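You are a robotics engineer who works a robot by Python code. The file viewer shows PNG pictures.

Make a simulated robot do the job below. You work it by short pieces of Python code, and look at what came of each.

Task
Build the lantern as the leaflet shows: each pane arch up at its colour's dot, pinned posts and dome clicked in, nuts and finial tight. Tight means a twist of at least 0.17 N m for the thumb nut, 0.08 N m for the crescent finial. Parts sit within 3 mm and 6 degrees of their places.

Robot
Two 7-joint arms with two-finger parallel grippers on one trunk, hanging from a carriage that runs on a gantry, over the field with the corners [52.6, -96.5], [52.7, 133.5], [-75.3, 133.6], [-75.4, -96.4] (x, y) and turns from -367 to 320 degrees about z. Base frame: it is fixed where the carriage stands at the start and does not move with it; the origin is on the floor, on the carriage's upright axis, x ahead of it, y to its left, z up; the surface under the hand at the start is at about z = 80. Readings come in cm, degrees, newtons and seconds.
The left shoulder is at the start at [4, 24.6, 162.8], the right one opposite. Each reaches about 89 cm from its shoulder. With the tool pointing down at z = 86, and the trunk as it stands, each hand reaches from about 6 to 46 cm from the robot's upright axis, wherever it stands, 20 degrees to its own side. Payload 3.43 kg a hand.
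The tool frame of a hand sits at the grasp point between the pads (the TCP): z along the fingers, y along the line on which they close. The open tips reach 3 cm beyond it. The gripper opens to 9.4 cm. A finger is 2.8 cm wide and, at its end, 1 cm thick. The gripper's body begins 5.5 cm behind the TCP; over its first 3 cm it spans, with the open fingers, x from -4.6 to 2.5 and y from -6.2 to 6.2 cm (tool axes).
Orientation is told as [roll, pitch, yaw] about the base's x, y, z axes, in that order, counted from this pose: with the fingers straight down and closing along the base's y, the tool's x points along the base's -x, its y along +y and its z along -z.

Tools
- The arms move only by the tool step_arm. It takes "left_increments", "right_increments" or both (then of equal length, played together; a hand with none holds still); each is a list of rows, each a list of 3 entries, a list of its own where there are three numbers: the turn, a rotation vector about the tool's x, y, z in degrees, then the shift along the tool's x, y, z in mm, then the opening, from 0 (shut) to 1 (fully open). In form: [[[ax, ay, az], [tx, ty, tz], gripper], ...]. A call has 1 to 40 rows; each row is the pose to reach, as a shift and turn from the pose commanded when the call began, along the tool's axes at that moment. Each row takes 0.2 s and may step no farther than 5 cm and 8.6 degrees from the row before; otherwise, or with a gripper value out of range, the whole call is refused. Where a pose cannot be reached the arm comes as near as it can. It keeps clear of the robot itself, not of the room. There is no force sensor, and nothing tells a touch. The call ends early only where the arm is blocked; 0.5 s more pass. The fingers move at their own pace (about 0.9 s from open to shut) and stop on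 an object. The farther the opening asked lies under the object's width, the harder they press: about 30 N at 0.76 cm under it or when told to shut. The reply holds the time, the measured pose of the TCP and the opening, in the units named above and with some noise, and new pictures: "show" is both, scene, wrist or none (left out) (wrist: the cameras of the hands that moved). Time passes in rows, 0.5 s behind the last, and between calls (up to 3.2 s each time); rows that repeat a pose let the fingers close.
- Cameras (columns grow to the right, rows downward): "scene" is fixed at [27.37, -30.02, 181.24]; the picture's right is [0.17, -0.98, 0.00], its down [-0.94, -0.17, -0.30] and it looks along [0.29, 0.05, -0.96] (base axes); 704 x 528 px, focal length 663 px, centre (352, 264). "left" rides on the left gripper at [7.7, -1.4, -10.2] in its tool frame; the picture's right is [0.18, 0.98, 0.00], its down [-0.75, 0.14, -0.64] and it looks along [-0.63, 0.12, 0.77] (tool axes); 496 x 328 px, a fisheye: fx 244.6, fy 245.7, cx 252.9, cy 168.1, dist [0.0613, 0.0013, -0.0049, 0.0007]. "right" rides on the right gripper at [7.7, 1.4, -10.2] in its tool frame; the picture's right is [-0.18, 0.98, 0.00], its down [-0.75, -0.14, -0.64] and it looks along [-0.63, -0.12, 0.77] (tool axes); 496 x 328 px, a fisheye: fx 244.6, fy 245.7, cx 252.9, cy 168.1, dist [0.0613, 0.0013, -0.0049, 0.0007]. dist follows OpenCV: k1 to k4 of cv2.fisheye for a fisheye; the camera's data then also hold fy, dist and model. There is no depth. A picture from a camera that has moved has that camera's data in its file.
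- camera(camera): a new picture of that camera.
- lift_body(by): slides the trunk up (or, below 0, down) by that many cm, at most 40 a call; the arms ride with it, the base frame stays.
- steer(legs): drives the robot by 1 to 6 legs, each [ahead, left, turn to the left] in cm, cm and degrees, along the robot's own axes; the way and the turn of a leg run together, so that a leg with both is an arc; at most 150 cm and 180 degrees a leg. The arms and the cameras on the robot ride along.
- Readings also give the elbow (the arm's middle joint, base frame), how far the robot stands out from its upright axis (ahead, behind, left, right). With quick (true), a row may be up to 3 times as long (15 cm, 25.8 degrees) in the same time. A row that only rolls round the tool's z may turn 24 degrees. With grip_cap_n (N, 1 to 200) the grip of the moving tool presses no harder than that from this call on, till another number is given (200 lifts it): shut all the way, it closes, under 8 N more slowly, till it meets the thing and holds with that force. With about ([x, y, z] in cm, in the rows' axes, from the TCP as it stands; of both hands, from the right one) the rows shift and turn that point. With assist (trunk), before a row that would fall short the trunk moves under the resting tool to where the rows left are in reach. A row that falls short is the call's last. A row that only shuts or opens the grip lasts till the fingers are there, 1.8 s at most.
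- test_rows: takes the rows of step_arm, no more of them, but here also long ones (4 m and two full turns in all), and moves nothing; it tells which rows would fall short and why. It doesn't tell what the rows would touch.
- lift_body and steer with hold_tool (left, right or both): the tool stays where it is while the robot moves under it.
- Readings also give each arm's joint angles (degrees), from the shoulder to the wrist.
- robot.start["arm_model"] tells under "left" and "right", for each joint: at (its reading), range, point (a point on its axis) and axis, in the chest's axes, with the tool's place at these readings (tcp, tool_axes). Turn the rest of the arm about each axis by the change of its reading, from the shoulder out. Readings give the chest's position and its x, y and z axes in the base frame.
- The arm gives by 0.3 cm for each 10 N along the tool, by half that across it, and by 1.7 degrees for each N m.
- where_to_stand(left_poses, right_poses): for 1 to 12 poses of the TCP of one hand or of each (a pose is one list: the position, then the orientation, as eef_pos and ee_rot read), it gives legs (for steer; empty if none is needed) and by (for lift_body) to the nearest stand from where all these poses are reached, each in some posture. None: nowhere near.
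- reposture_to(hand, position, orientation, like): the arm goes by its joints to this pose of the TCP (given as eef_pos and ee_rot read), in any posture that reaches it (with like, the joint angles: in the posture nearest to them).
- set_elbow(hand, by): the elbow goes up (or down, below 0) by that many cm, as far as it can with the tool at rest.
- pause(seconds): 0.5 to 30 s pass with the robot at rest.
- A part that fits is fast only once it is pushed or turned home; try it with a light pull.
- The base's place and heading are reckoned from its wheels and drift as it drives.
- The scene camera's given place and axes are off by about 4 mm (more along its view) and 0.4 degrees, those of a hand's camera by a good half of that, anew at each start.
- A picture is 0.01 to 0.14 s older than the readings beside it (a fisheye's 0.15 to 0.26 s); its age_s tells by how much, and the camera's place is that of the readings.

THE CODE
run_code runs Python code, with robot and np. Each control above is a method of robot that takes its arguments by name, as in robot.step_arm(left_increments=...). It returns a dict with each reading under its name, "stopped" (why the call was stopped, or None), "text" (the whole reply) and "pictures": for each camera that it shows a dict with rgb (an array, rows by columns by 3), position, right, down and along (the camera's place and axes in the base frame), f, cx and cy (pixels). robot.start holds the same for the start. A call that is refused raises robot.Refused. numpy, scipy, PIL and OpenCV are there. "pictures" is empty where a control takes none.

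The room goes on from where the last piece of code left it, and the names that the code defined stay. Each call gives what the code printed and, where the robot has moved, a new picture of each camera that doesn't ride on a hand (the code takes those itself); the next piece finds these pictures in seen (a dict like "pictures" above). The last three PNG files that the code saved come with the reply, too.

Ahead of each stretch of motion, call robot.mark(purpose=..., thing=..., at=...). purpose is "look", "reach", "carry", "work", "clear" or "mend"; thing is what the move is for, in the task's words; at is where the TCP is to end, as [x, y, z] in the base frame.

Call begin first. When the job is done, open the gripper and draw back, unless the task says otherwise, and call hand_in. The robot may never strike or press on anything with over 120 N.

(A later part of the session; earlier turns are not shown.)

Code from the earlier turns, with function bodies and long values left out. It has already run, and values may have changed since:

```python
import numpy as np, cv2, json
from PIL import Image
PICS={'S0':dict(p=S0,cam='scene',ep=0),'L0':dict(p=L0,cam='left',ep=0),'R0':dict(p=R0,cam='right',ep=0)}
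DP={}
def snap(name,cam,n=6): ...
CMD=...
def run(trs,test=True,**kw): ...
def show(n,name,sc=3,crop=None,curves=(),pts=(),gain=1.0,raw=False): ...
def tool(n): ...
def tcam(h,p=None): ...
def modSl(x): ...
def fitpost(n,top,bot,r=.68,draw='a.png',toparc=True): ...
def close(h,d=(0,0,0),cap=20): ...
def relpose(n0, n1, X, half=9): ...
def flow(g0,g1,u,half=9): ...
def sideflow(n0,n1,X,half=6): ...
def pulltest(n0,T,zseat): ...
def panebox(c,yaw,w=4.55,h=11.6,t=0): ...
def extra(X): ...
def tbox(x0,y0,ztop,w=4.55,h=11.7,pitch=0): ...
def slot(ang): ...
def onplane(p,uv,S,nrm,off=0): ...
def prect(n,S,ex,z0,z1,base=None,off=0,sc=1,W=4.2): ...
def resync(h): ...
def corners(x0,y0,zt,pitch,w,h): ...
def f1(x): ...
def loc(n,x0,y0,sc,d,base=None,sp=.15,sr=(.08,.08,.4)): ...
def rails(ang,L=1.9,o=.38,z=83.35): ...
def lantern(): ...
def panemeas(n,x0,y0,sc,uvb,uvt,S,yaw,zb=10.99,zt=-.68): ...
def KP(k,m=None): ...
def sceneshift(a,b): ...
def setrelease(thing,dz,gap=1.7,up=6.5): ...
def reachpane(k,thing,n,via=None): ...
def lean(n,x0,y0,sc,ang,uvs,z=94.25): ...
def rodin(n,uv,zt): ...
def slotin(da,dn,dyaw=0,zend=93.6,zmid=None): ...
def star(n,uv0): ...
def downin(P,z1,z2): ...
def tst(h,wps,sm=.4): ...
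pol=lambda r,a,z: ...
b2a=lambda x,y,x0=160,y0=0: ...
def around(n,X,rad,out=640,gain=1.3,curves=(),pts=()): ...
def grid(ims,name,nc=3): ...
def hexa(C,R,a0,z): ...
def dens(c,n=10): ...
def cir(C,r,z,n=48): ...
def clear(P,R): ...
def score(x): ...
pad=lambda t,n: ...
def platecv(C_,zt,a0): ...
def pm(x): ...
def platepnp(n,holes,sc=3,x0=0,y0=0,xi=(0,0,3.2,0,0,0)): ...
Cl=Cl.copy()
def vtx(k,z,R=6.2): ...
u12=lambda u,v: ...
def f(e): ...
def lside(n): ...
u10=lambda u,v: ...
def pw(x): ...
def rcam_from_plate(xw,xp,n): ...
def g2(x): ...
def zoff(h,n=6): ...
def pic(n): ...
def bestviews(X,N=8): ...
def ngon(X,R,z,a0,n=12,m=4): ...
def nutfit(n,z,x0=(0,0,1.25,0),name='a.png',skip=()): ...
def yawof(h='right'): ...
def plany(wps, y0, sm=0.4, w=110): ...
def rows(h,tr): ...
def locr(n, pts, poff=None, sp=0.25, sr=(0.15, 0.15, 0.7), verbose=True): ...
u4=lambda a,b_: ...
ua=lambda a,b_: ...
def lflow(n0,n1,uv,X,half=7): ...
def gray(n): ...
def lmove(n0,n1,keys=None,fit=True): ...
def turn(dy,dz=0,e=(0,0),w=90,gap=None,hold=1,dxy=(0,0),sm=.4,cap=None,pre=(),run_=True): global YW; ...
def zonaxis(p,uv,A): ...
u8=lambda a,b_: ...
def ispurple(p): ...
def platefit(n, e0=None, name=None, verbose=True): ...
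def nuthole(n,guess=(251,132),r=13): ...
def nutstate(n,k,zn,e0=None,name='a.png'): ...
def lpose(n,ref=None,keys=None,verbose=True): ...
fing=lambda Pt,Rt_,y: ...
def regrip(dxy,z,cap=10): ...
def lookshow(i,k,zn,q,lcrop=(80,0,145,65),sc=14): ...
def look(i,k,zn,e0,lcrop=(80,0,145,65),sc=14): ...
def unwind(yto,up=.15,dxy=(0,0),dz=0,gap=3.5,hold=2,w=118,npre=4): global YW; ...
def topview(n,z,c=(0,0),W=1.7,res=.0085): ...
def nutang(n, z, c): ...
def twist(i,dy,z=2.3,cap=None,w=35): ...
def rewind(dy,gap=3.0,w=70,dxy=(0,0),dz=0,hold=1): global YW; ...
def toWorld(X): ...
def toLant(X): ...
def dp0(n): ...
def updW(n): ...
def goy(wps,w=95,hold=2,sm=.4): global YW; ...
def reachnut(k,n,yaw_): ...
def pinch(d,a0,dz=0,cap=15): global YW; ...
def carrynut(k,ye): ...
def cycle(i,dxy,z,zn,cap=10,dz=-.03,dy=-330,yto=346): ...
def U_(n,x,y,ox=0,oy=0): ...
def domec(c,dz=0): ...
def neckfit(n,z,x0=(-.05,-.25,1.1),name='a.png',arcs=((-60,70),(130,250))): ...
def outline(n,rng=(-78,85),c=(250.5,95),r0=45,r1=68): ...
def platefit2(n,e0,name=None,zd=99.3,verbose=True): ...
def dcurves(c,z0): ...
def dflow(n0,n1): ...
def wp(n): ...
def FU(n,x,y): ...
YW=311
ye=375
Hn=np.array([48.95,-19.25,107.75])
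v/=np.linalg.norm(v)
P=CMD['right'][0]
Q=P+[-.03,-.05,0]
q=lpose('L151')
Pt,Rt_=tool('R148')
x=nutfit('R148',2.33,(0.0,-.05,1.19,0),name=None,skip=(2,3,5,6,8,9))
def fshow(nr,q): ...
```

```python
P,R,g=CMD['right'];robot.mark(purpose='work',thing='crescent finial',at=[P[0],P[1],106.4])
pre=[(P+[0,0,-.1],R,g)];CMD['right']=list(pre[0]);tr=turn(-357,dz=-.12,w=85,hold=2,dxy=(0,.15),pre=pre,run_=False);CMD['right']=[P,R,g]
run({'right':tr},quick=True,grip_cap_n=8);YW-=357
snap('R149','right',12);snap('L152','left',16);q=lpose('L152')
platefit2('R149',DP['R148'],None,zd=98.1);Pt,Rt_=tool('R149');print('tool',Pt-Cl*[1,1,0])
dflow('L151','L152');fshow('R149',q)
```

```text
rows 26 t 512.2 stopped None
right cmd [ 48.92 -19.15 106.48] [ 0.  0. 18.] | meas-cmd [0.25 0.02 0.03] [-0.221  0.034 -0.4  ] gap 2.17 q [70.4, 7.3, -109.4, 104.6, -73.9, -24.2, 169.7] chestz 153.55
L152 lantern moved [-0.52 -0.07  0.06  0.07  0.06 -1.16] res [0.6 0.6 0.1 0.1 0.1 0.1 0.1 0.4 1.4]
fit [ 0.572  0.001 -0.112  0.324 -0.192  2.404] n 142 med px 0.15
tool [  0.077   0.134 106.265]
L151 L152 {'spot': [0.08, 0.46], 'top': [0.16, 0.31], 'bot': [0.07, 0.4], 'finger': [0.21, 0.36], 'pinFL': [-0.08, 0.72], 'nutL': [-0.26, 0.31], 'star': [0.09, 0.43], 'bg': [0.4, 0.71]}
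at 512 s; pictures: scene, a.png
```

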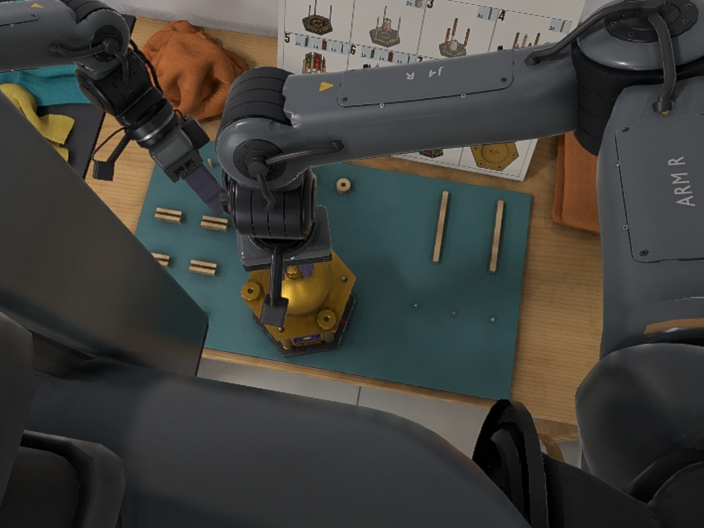

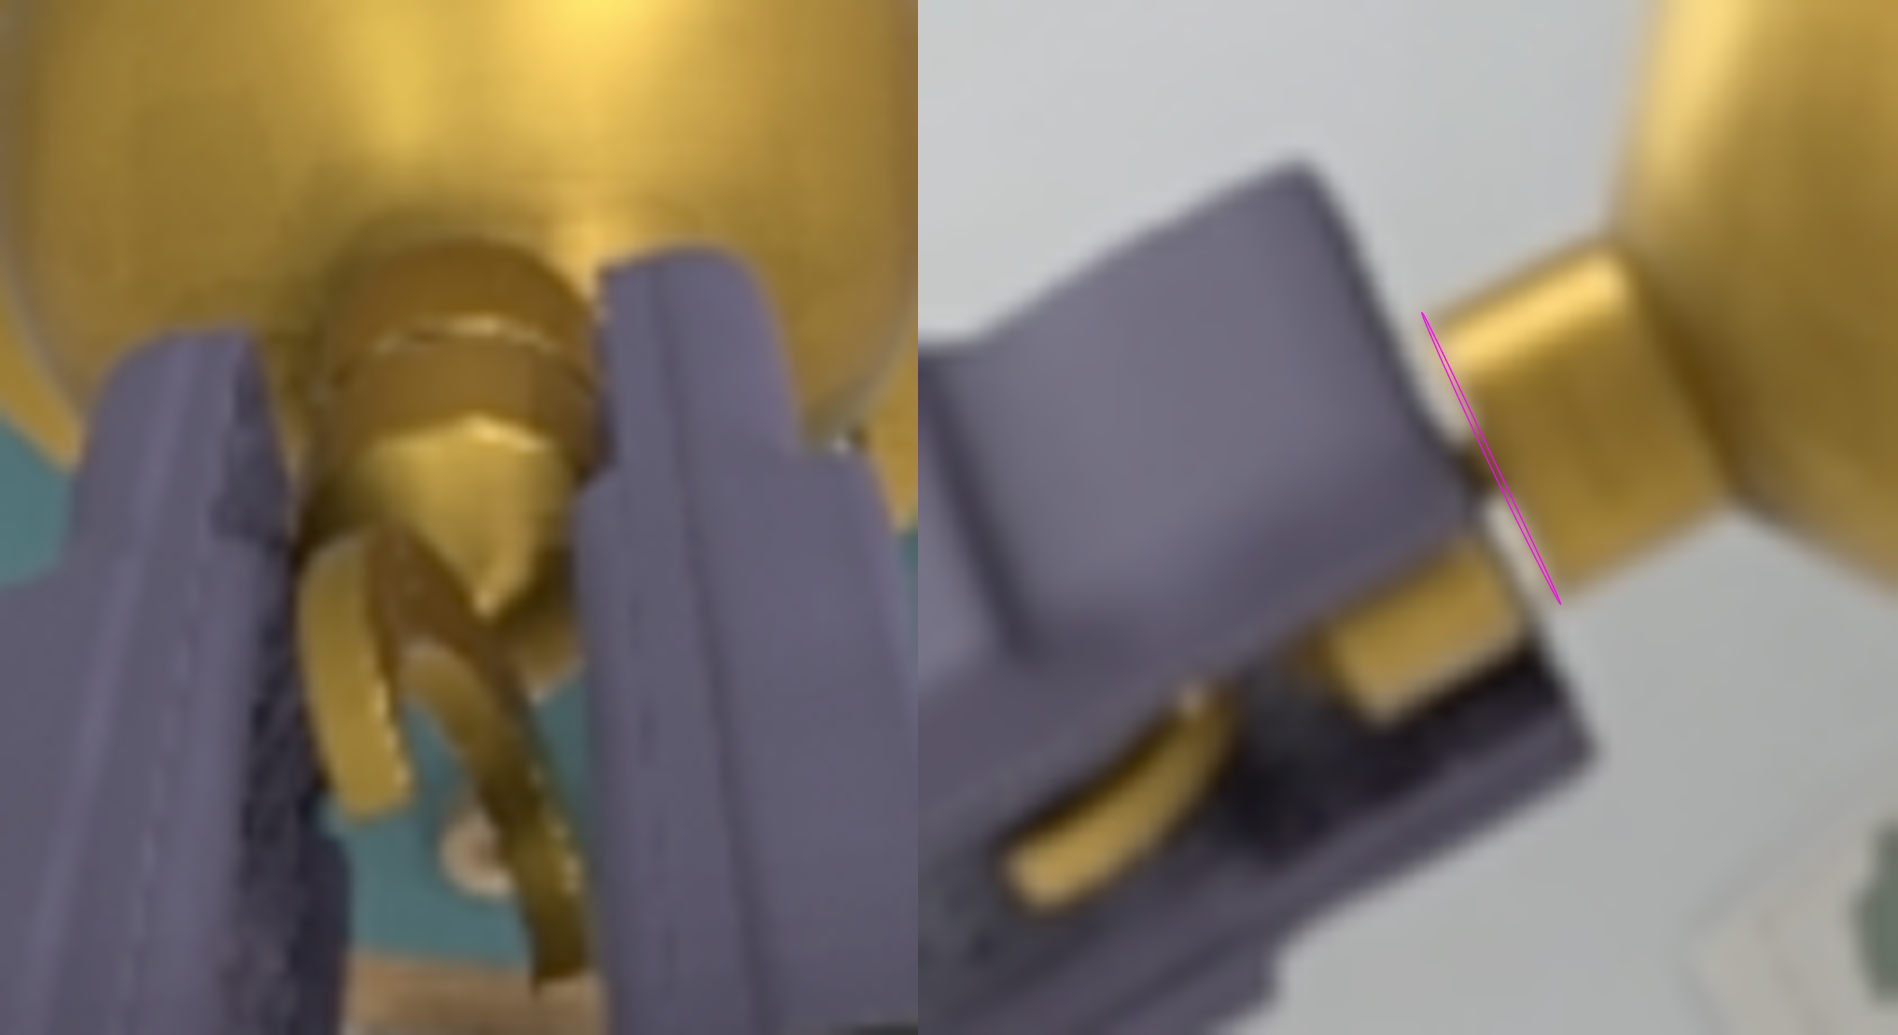

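```python
P,R,g=CMD['right']
pre=[(P+[0,0,.1*min(i,2)],R,4.3) for i in(1,2,2,2,2)];old=CMD['right'];CMD['right']=list(pre[-1]);tr=turn(375-YW,dz=.12,w=118,hold=2,pre=pre,dxy=(0,-.13),run_=False);CMD['right']=old
run({'right':tr},quick=True);YW=375
snap('R150','right',12);snap('L153','left',16);q=lpose('L153')
platefit2('R150',DP['R148'],None,zd=98.1);Pt,Rt_=tool('R150');print('tool',Pt-Cl*[1,1,0])
dflow('L151','L153');fshow('R150',q)
x=nutfit('R150',Pt[2]-104.35,(0.0,-.05,1.19,0),name='b.png',skip=(5,6))
```

```text
rows 25 t 517.3 stopped None
right cmd [ 48.92 -19.28 106.8 ] [ 0.  0. 15.] | meas-cmd [ 0.12 -0.09 -0.39] [ 0.245 -0.141  0.1  ] gap 4.27 q [94.8, -9.0, -136.9, 109.1, -42.7, -9.6, -173.0] chestz 153.79
L153 lantern moved [-0.47 -0.16  0.02  0.01 -0.04 -1.12] res [0.4 0.6 0.1 0.1 0.2 0.1 0.  0.2 0.2]
fit [ 0.657 -0.171 -0.2    0.215 -0.204  1.773] n 141 med px 0.14
tool [ -0.     -0.07  106.415]
L151 L153 {'spot': [0.31, 1.15], 'top': [0.42, 0.86], 'bot': [0.09, 0.6], 'finger': [0.47, 1.03], 'pinFL': [0.3, 0.96], 'nutL': [0.06, 1.01], 'star': [0.15, 1.0], 'bg': [-0.05, 1.39]}
nut in tool [-0.108  0.025  1.161 12.611] res 0.34
b.png crop [180, 60] scale 10
at 517 s; pictures: scene, a.png, b.png
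```

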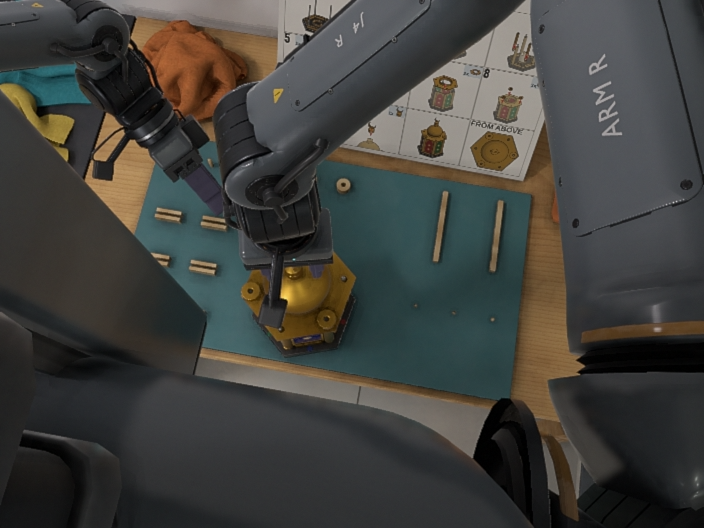

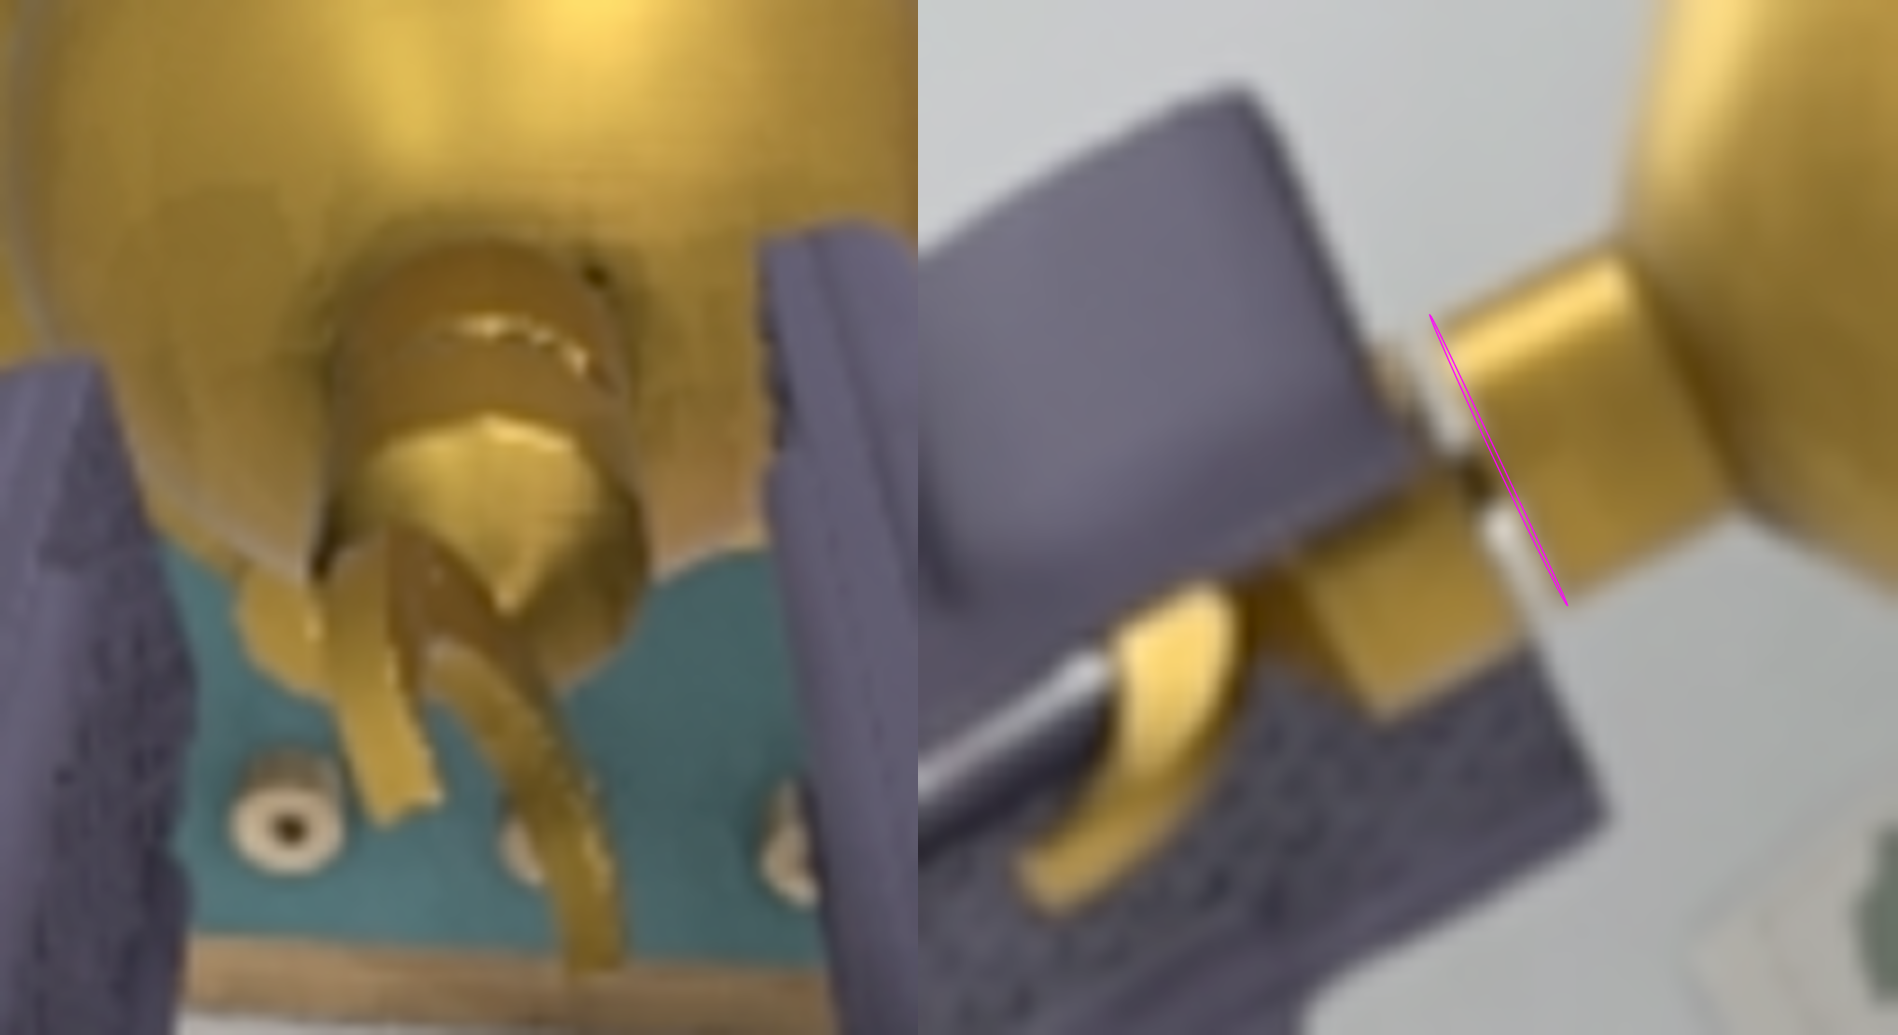

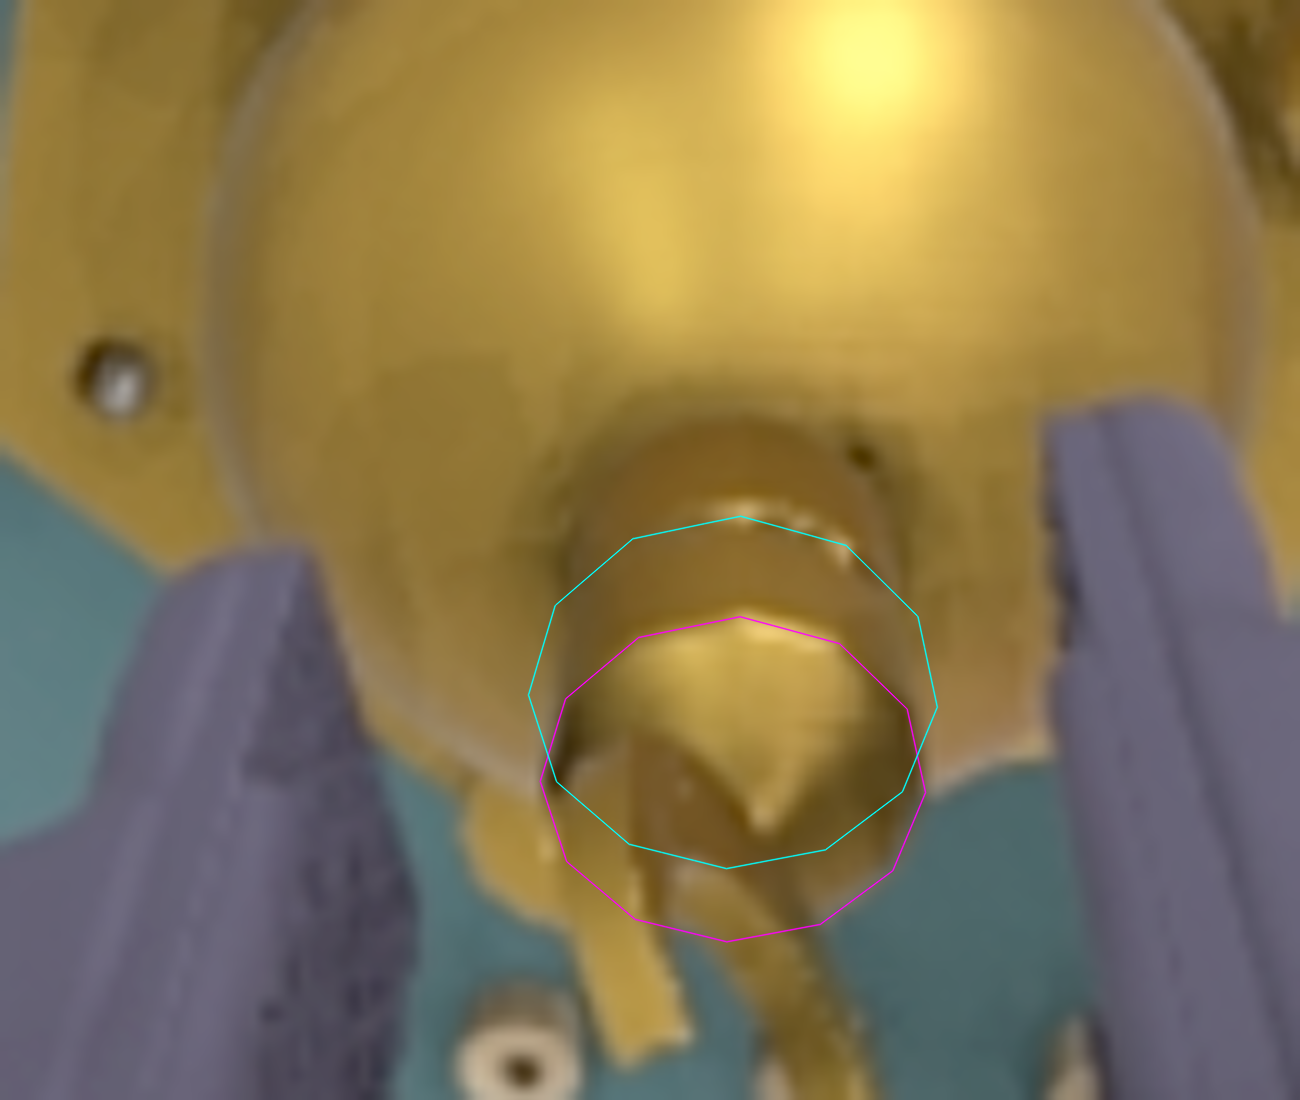

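```python
regrip((.05,.1),106.72,cap=5)
turn(-357,dz=-.12,w=85,hold=2,dxy=(-.03,.03))
snap('R151','right',12);snap('L154','left',16);q=lpose('L154')
platefit2('R151',DP['R149'],None,zd=98.1);Pt,Rt_=tool('R151');print('tool',Pt-Cl*[1,1,0])
dflow('L151','L154');fshow('R151',q)
```

```text
rows 2 t 520.9 stopped None
right cmd [ 48.97 -19.18 106.72] [ 0.  0. 15.] | meas-cmd [ 0.    0.03 -0.17] [ 0.052 -0.193 -0.1  ] gap 2.16 q [94.7, -9.3, -136.8, 108.7, -43.0, -9.3, -172.7] chestz 153.79
rows 25 t 526.2 stopped None
right cmd [ 48.94 -19.15 106.6 ] [ 0.  0. 18.] | meas-cmd [ 0.04 -0.02 -0.21] [-0.285 -0.092 -0.1  ] gap 2.17 q [70.2, 7.3, -109.2, 104.7, -74.2, -24.4, 169.6] chestz 153.43
L154 lantern moved [-0.54 -0.07  0.04  0.03  0.04 -1.18] res [0.3 0.7 0.1 0.1 0.2 0.1 0.  0.5 0.6]
fit [ 0.57   0.016 -0.166  0.314 -0.213  1.778] n 145 med px 0.12
tool [  0.052   0.174 106.356]
L151 L154 {'spot': [-0.83, 0.22], 'top': [-0.12, -0.35], 'bot': [0.07, 0.24], 'finger': [-0.9, 0.29], 'pinFL': [0.09, 0.35], 'nutL': [0.02, 0.13], 'star': [0.16, 0.19], 'bg': [0.17, 0.38]}
at 526 s; pictures: scene, a.png
```

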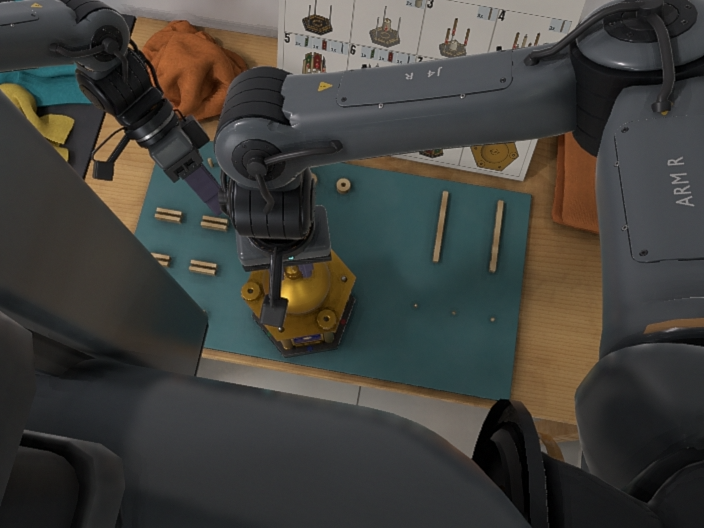

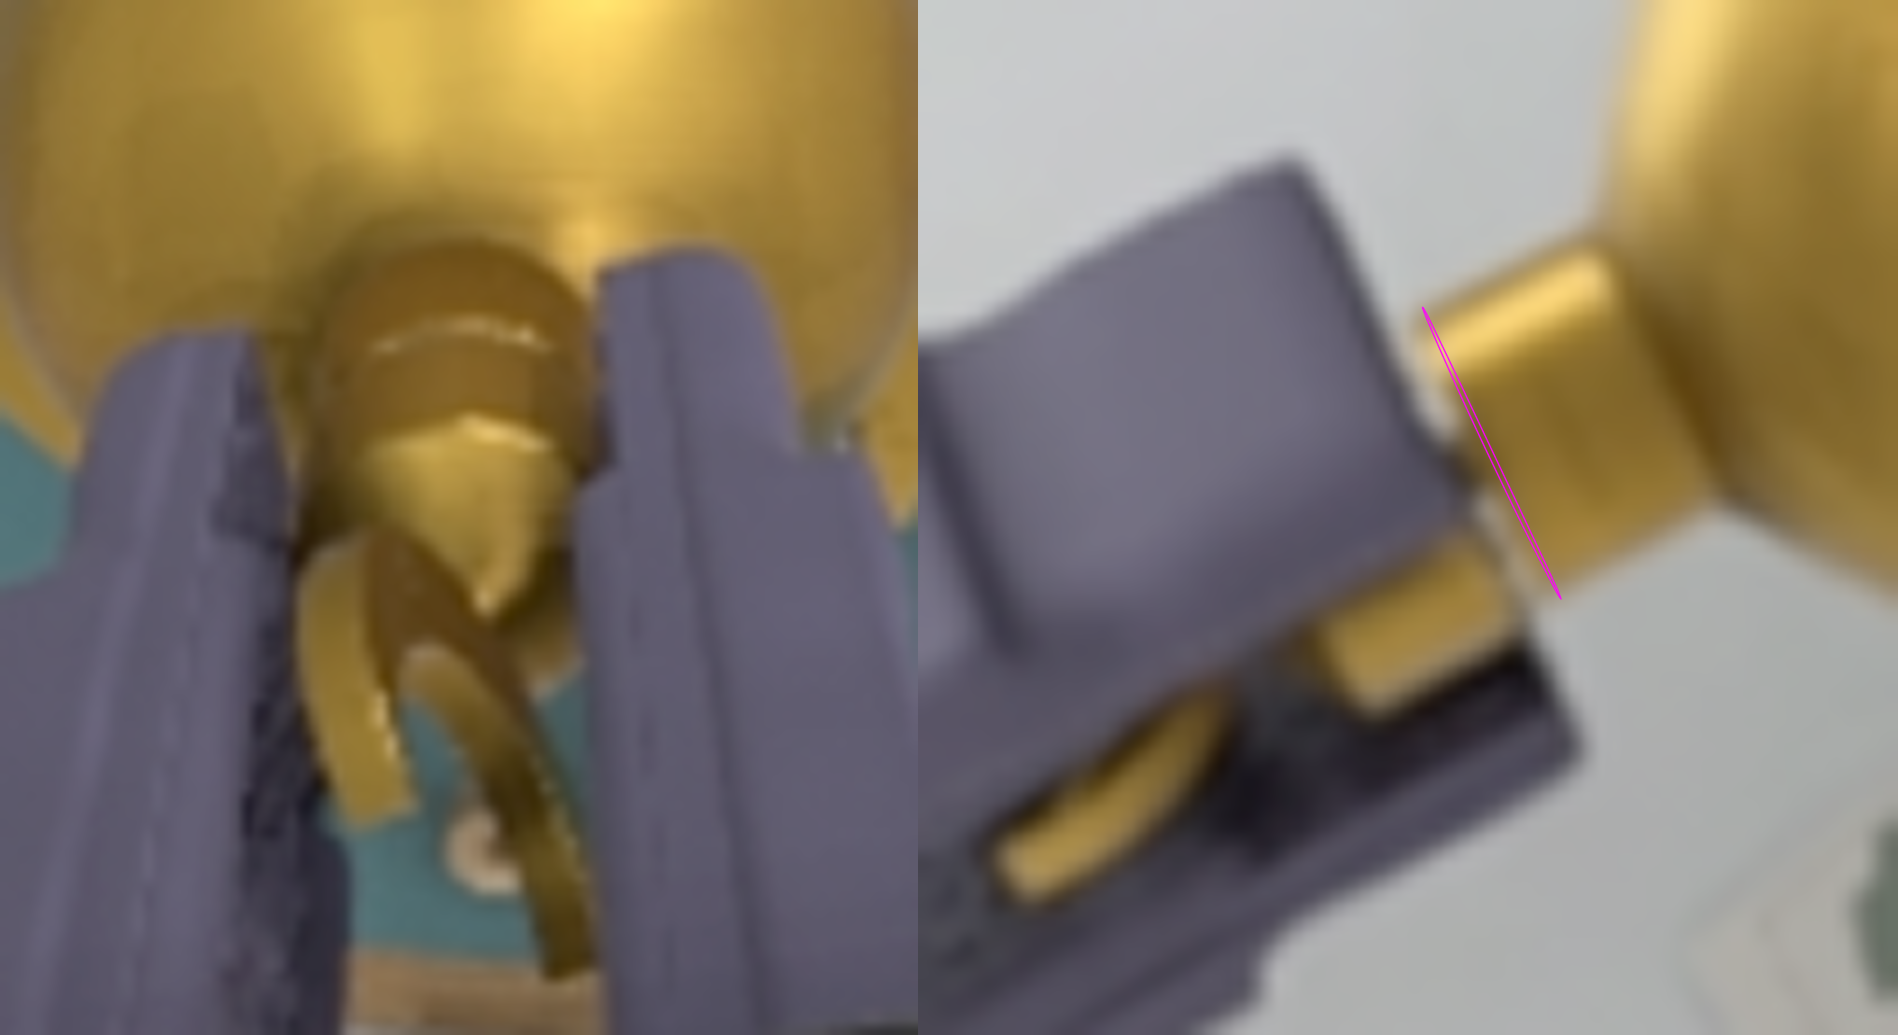

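```python
P,R,g=CMD['right'];robot.mark(purpose='mend',thing='dome',at=[P[0],P[1],106.2])
tr=[(P,R,0.0)]*3+[(P+[0,0,.11*i],R,0.0) for i in(1,2,3,4,4)]
run({'right':tr},grip_cap_n=2)
snap('R152','right',12);snap('L155','left',16);q=lpose('L155')
platefit2('R152',DP['R151'],None,zd=98.4);Pt,Rt_=tool('R152');print('tool',Pt-Cl*[1,1,0])
dflow('L154','L155');show(q,'a.png',9,(15,25,165,155),[cir(Cl,1.1,103.15)],gain=1.5);
```

```text
rows 8 t 527.9 stopped None
right cmd [ 48.94 -19.15 107.04] [ 0.  0. 18.] | meas-cmd [ 0.1   0.01 -0.21] [-0.285 -0.093 -0.   ] gap 2.22 q [70.5, 7.3, -108.8, 105.2, -74.7, -24.2, 170.1] chestz 153.43
L155 lantern moved [-0.51 -0.07  0.05  0.05  0.01 -1.13] res [0.4 0.8 0.1 0.1 0.2 0.1 0.  0.5 0.8]
fit [ 0.533 -0.093 -0.248  0.278 -0.218  1.993] n 140 med px 0.14
tool [ -0.012   0.218 106.579]
L154 L155 {'spot': [-2.06, 0.88], 'top': [-0.01, -0.04], 'bot': [0.03, 0.32], 'finger': [-2.29, 0.98], 'pinFL': [-0.05, 0.19], 'nutL': [-0.05, 0.16], 'star': [-0.01, 0.24], 'bg': [-0.15, 0.23]}
a.png crop [15, 25] scale 9
at 528 s; pictures: scene, a.png
```

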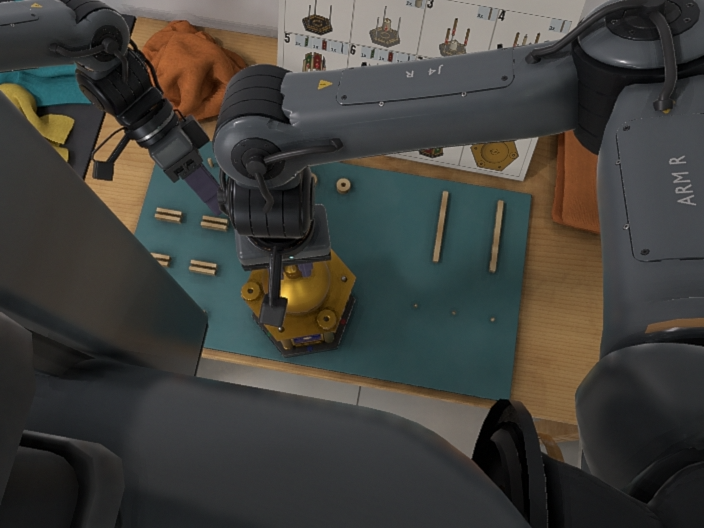

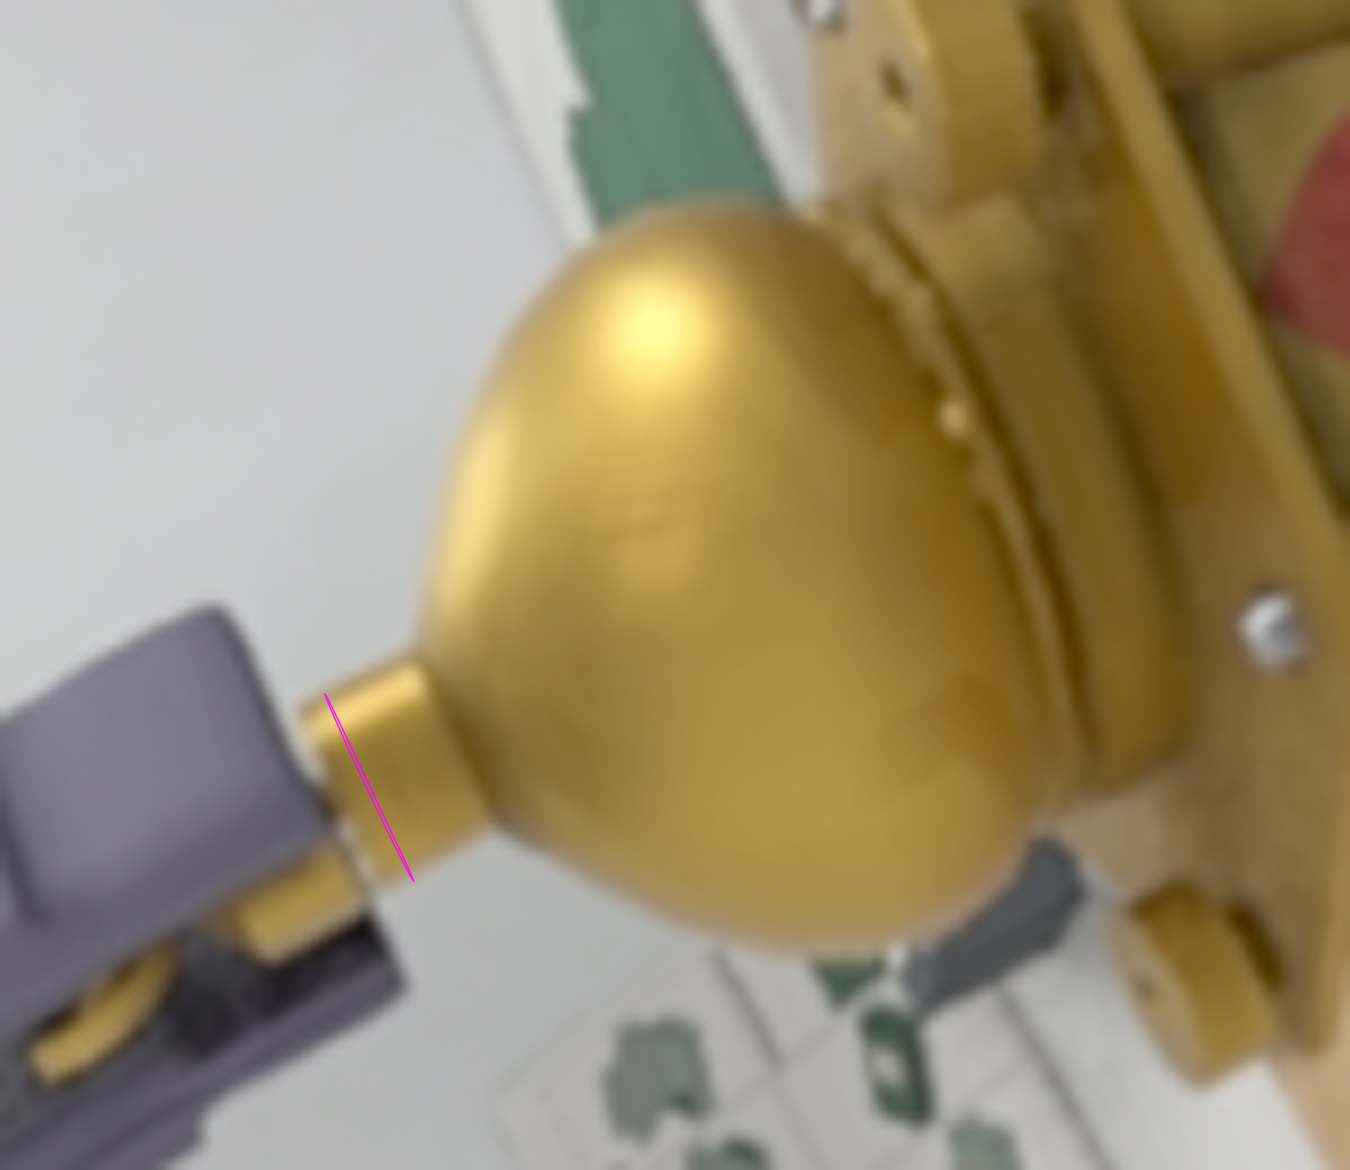

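```python
P,R,g=CMD['right'];Q=P+[.04,-.06,0]
tr=[(P,R,0.0)]*2;old=CMD['right']
tr+=plany([((Q[0],Q[1],108.2),None,None,2.5),((Q[0],Q[1],108.2),None,None,1,.2),((Q[0],Q[1],105.65),None,None,1.8),((Q[0],Q[1],105.65),None,None,1,.5),((Q[0],Q[1],106.35),None,None,1.5)],YW,sm=.2)
run({'right':tr+[tr[-1]]},grip_cap_n=30)
snap('R153','right',12);snap('L156','left',16);q=lpose('L156')
platefit2('R153',DP['R151'],None,zd=98.1);Pt,Rt_=tool('R153');print('tool',Pt-Cl*[1,1,0])
dflow('L151','L156');show(q,'a.png',9,(15,25,165,155),[cir(Cl,1.1,103.15)],gain=1.5);
```

```text
rows 20 t 532.0 stopped None
right cmd [ 48.98 -19.21 106.35] [ 0.  0. 18.] | meas-cmd [ 0.08  0.01 -0.1 ] [-0.316  0.002  0.   ] gap 2.13 q [72.5, 6.4, -112.3, 104.6, -71.0, -22.8, 170.1] chestz 153.58
L156 lantern moved [-0.49 -0.06  0.04  0.04  0.03 -1.11] res [0.4 0.5 0.2 0.  0.2 0.1 0.  0.4 0.3]
fit [ 0.613 -0.091 -0.266  0.339 -0.196  1.932] n 141 med px 0.12
tool [  0.036   0.037 106.124]
L151 L156 {'spot': [0.01, 0.55], 'top': [0.21, 0.28], 'bot': [0.1, 0.27], 'finger': [-2.37, 1.57], 'pinFL': [0.28, 0.72], 'nutL': [0.04, 0.42], 'star': [0.28, 0.53], 'bg': [0.45, 0.88]}
a.png crop [15, 25] scale 9
at 532 s; pictures: scene, a.png
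```

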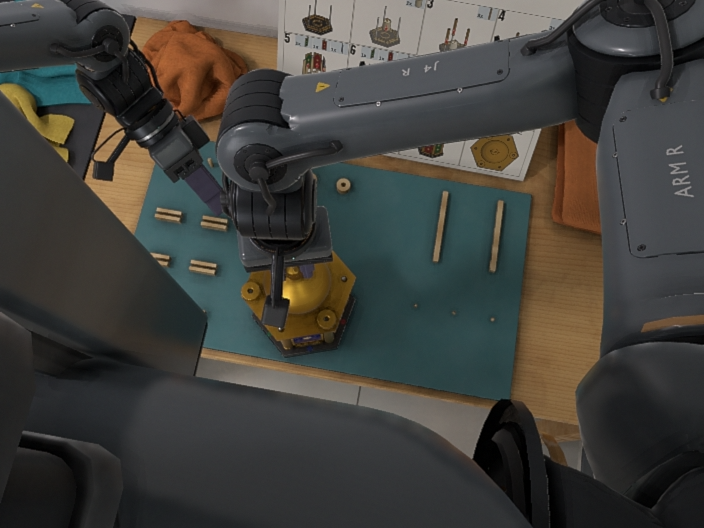

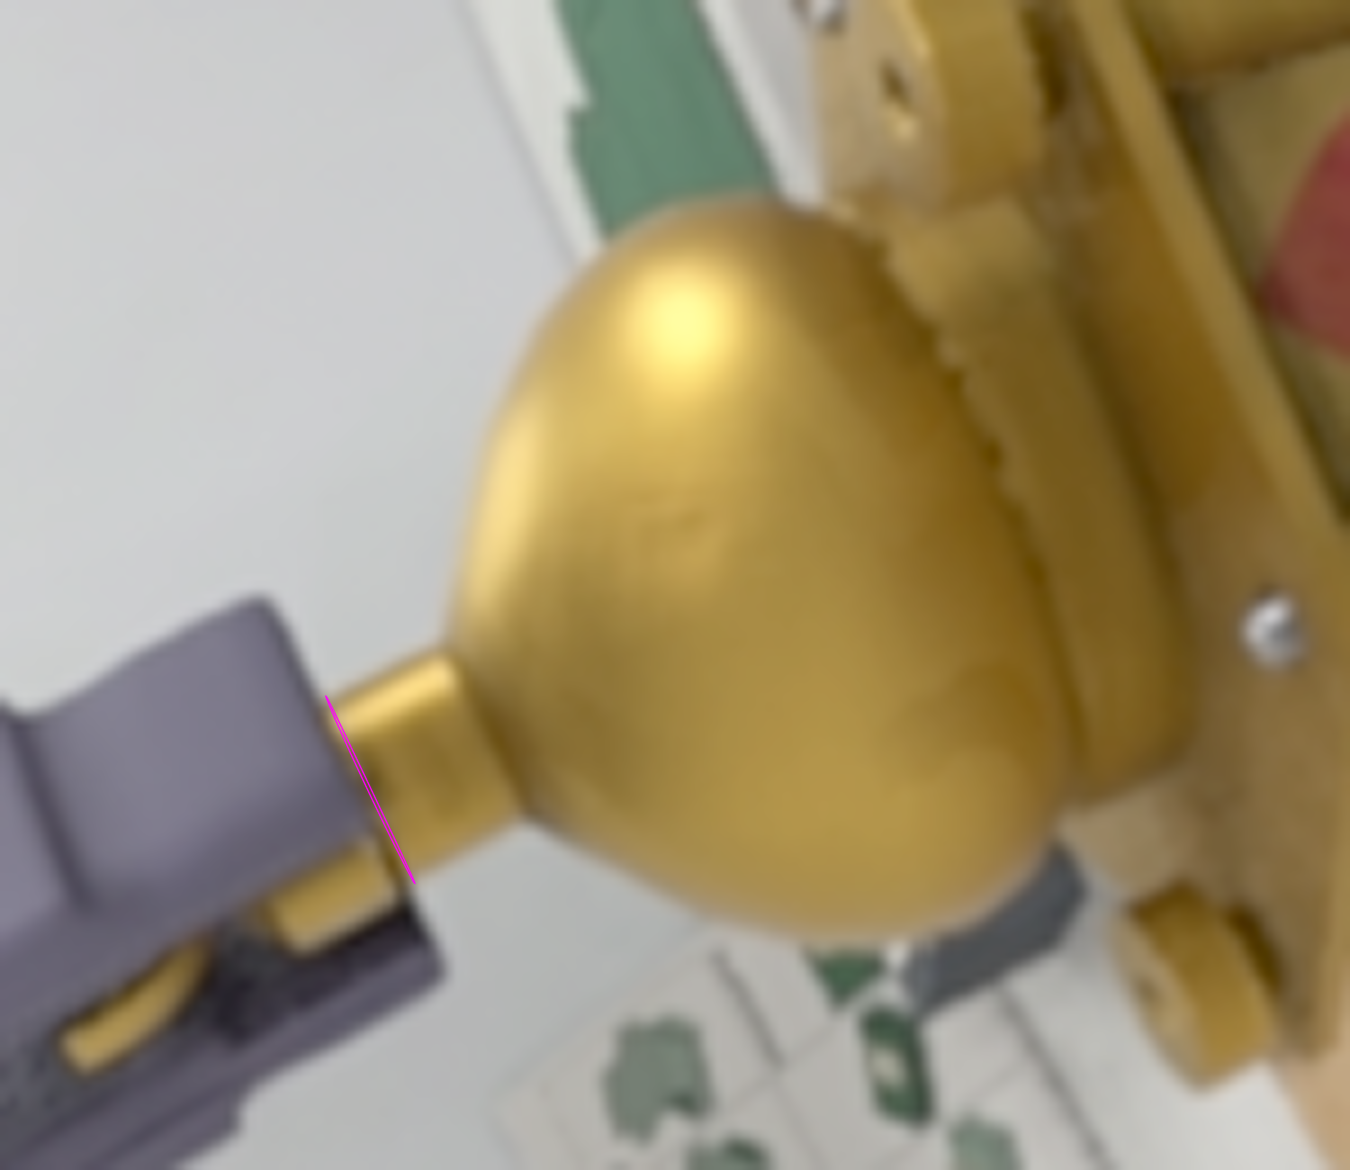

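```python
P,R,g=CMD['right'];robot.mark(purpose='work',thing='dome',at=[P[0],P[1],106.7])
tr=[(P,R,0.0)]*4+[(P+[0,0,.12*i],R,0.0) for i in(1,2,3,4,5,5)]
run({'right':tr},grip_cap_n=2)
snap('R154','right',12);snap('L157','left',16);q=lpose('L157')
platefit2('R154',DP['R153'],None,zd=98.1);Pt,Rt_=tool('R154');print('tool',Pt-Cl*[1,1,0])
dflow('L156','L157');fshow('R154',q)
```

```text
rows 10 t 534.2 stopped None
right cmd [ 48.98 -19.21 106.95] [ 0.  0. 18.] | meas-cmd [ 0.18 -0.04 -0.28] [ 0.029 -0.411  0.1  ] gap 2.21 q [72.8, 6.6, -111.9, 105.4, -71.4, -23.0, 170.5] chestz 153.6
L157 lantern moved [-0.55 -0.06  0.02  0.    0.07 -1.15] res [0.2 0.6 0.2 0.1 0.1 0.  0.  0.6 0.5]
fit [ 0.56  -0.139 -0.177  0.381 -0.234  1.999] n 141 med px 0.14
tool [  0.096   0.058 106.546]
L156 L157 {'spot': [0.13, -0.53], 'top': [-0.12, -0.34], 'bot': [0.03, -0.29], 'finger': [-3.04, 1.7], 'pinFL': [0.19, -0.68], 'nutL': [0.11, -0.68], 'star': [0.16, -0.49], 'bg': [0.24, -0.58]}
at 534 s; pictures: scene, a.png
```

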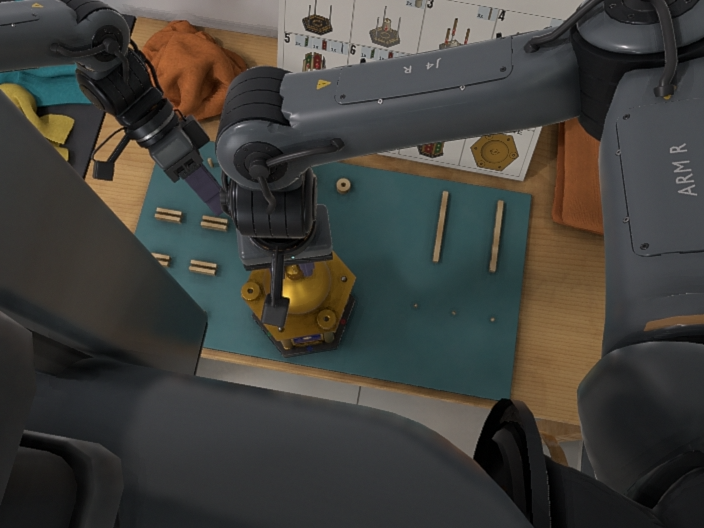

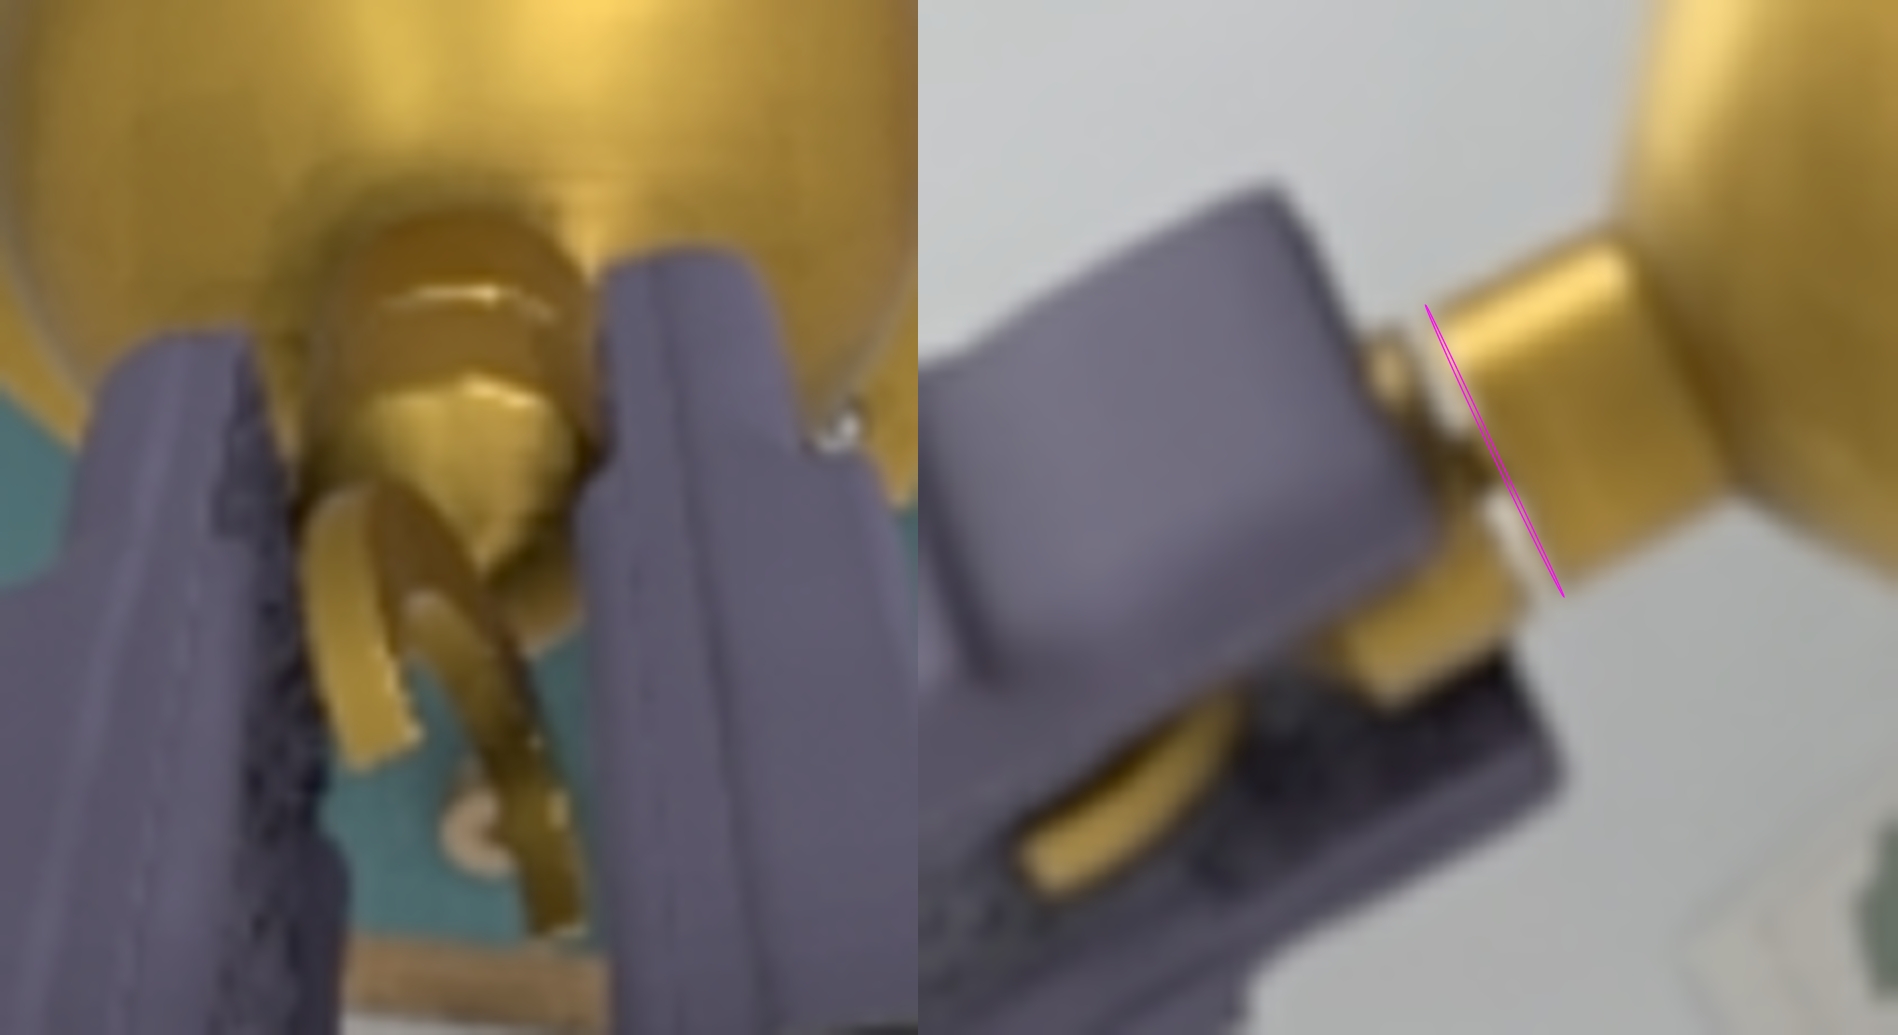

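```python
P,R,g=CMD['right'];robot.mark(purpose='work',thing='crescent finial',at=[P[0],P[1],106.5])
def funwind(yto,z,dxy):
    global YW
    P,R,g=CMD['right'];pre=[(P,R,4.3)]*5;old=CMD['right'];CMD['right']=list(pre[-1]);tr=turn(yto-YW,dz=z-P[2],w=118,hold=2,pre=pre,dxy=dxy,run_=False);CMD['right']=old
    run({'right':tr},quick=True,grip_cap_n=10);YW=yto
def flook(i,e0):
    nl,nr='L%d'%i,'R%d'%(i-3);snap(nr,'right',12);snap(nl,'left',16);q=lpose(nl)
    platefit2(nr,e0,None,zd=98.1);Pt,Rt_=tool(nr);print('tool',(Pt-Cl*[1,1,0]).round(3));dflow('L157',nl);fshow(nr,q);return Pt
funwind(376,106.98,(-.03,-.03))
Pt=flook(158,DP['R150']);x=nutfit('R155',Pt[2]-104.3,(0.0,-.05,1.19,0),name=None,skip=(5,6))
```

```text
rows 25 t 539.7 stopped None
right cmd [ 48.95 -19.24 106.98] [ 0.  0. 16.] | meas-cmd [ 0.25  0.02 -0.26] [ 0.082 -0.288 -0.1  ] gap 4.33 q [96.9, -10.4, -137.8, 109.8, -41.1, -8.4, -172.2] chestz 153.41
L158 lantern moved [-0.53 -0.09  0.04  0.05  0.05 -1.15] res [0.6 0.9 0.1 0.1 0.2 0.1 0.  0.5 0.7]
fit [ 0.592  0.112  0.104  0.292 -0.254  1.817] n 141 med px 0.16
tool [  0.107   0.106 106.681]
L157 L158 {'spot': [-0.2, 0.36], 'top': [-0.09, 0.24], 'bot': [-0.12, 0.25], 'finger': [0.07, 0.25], 'pinFL': [-0.45, 0.51], 'nutL': [-0.24, 0.43], 'star': [-0.35, 0.35], 'bg': [-0.92, 0.21]}
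nut in tool [ 0.101 -0.136  1.165 14.651] res 0.32
at 540 s; pictures: scene, a.png
```

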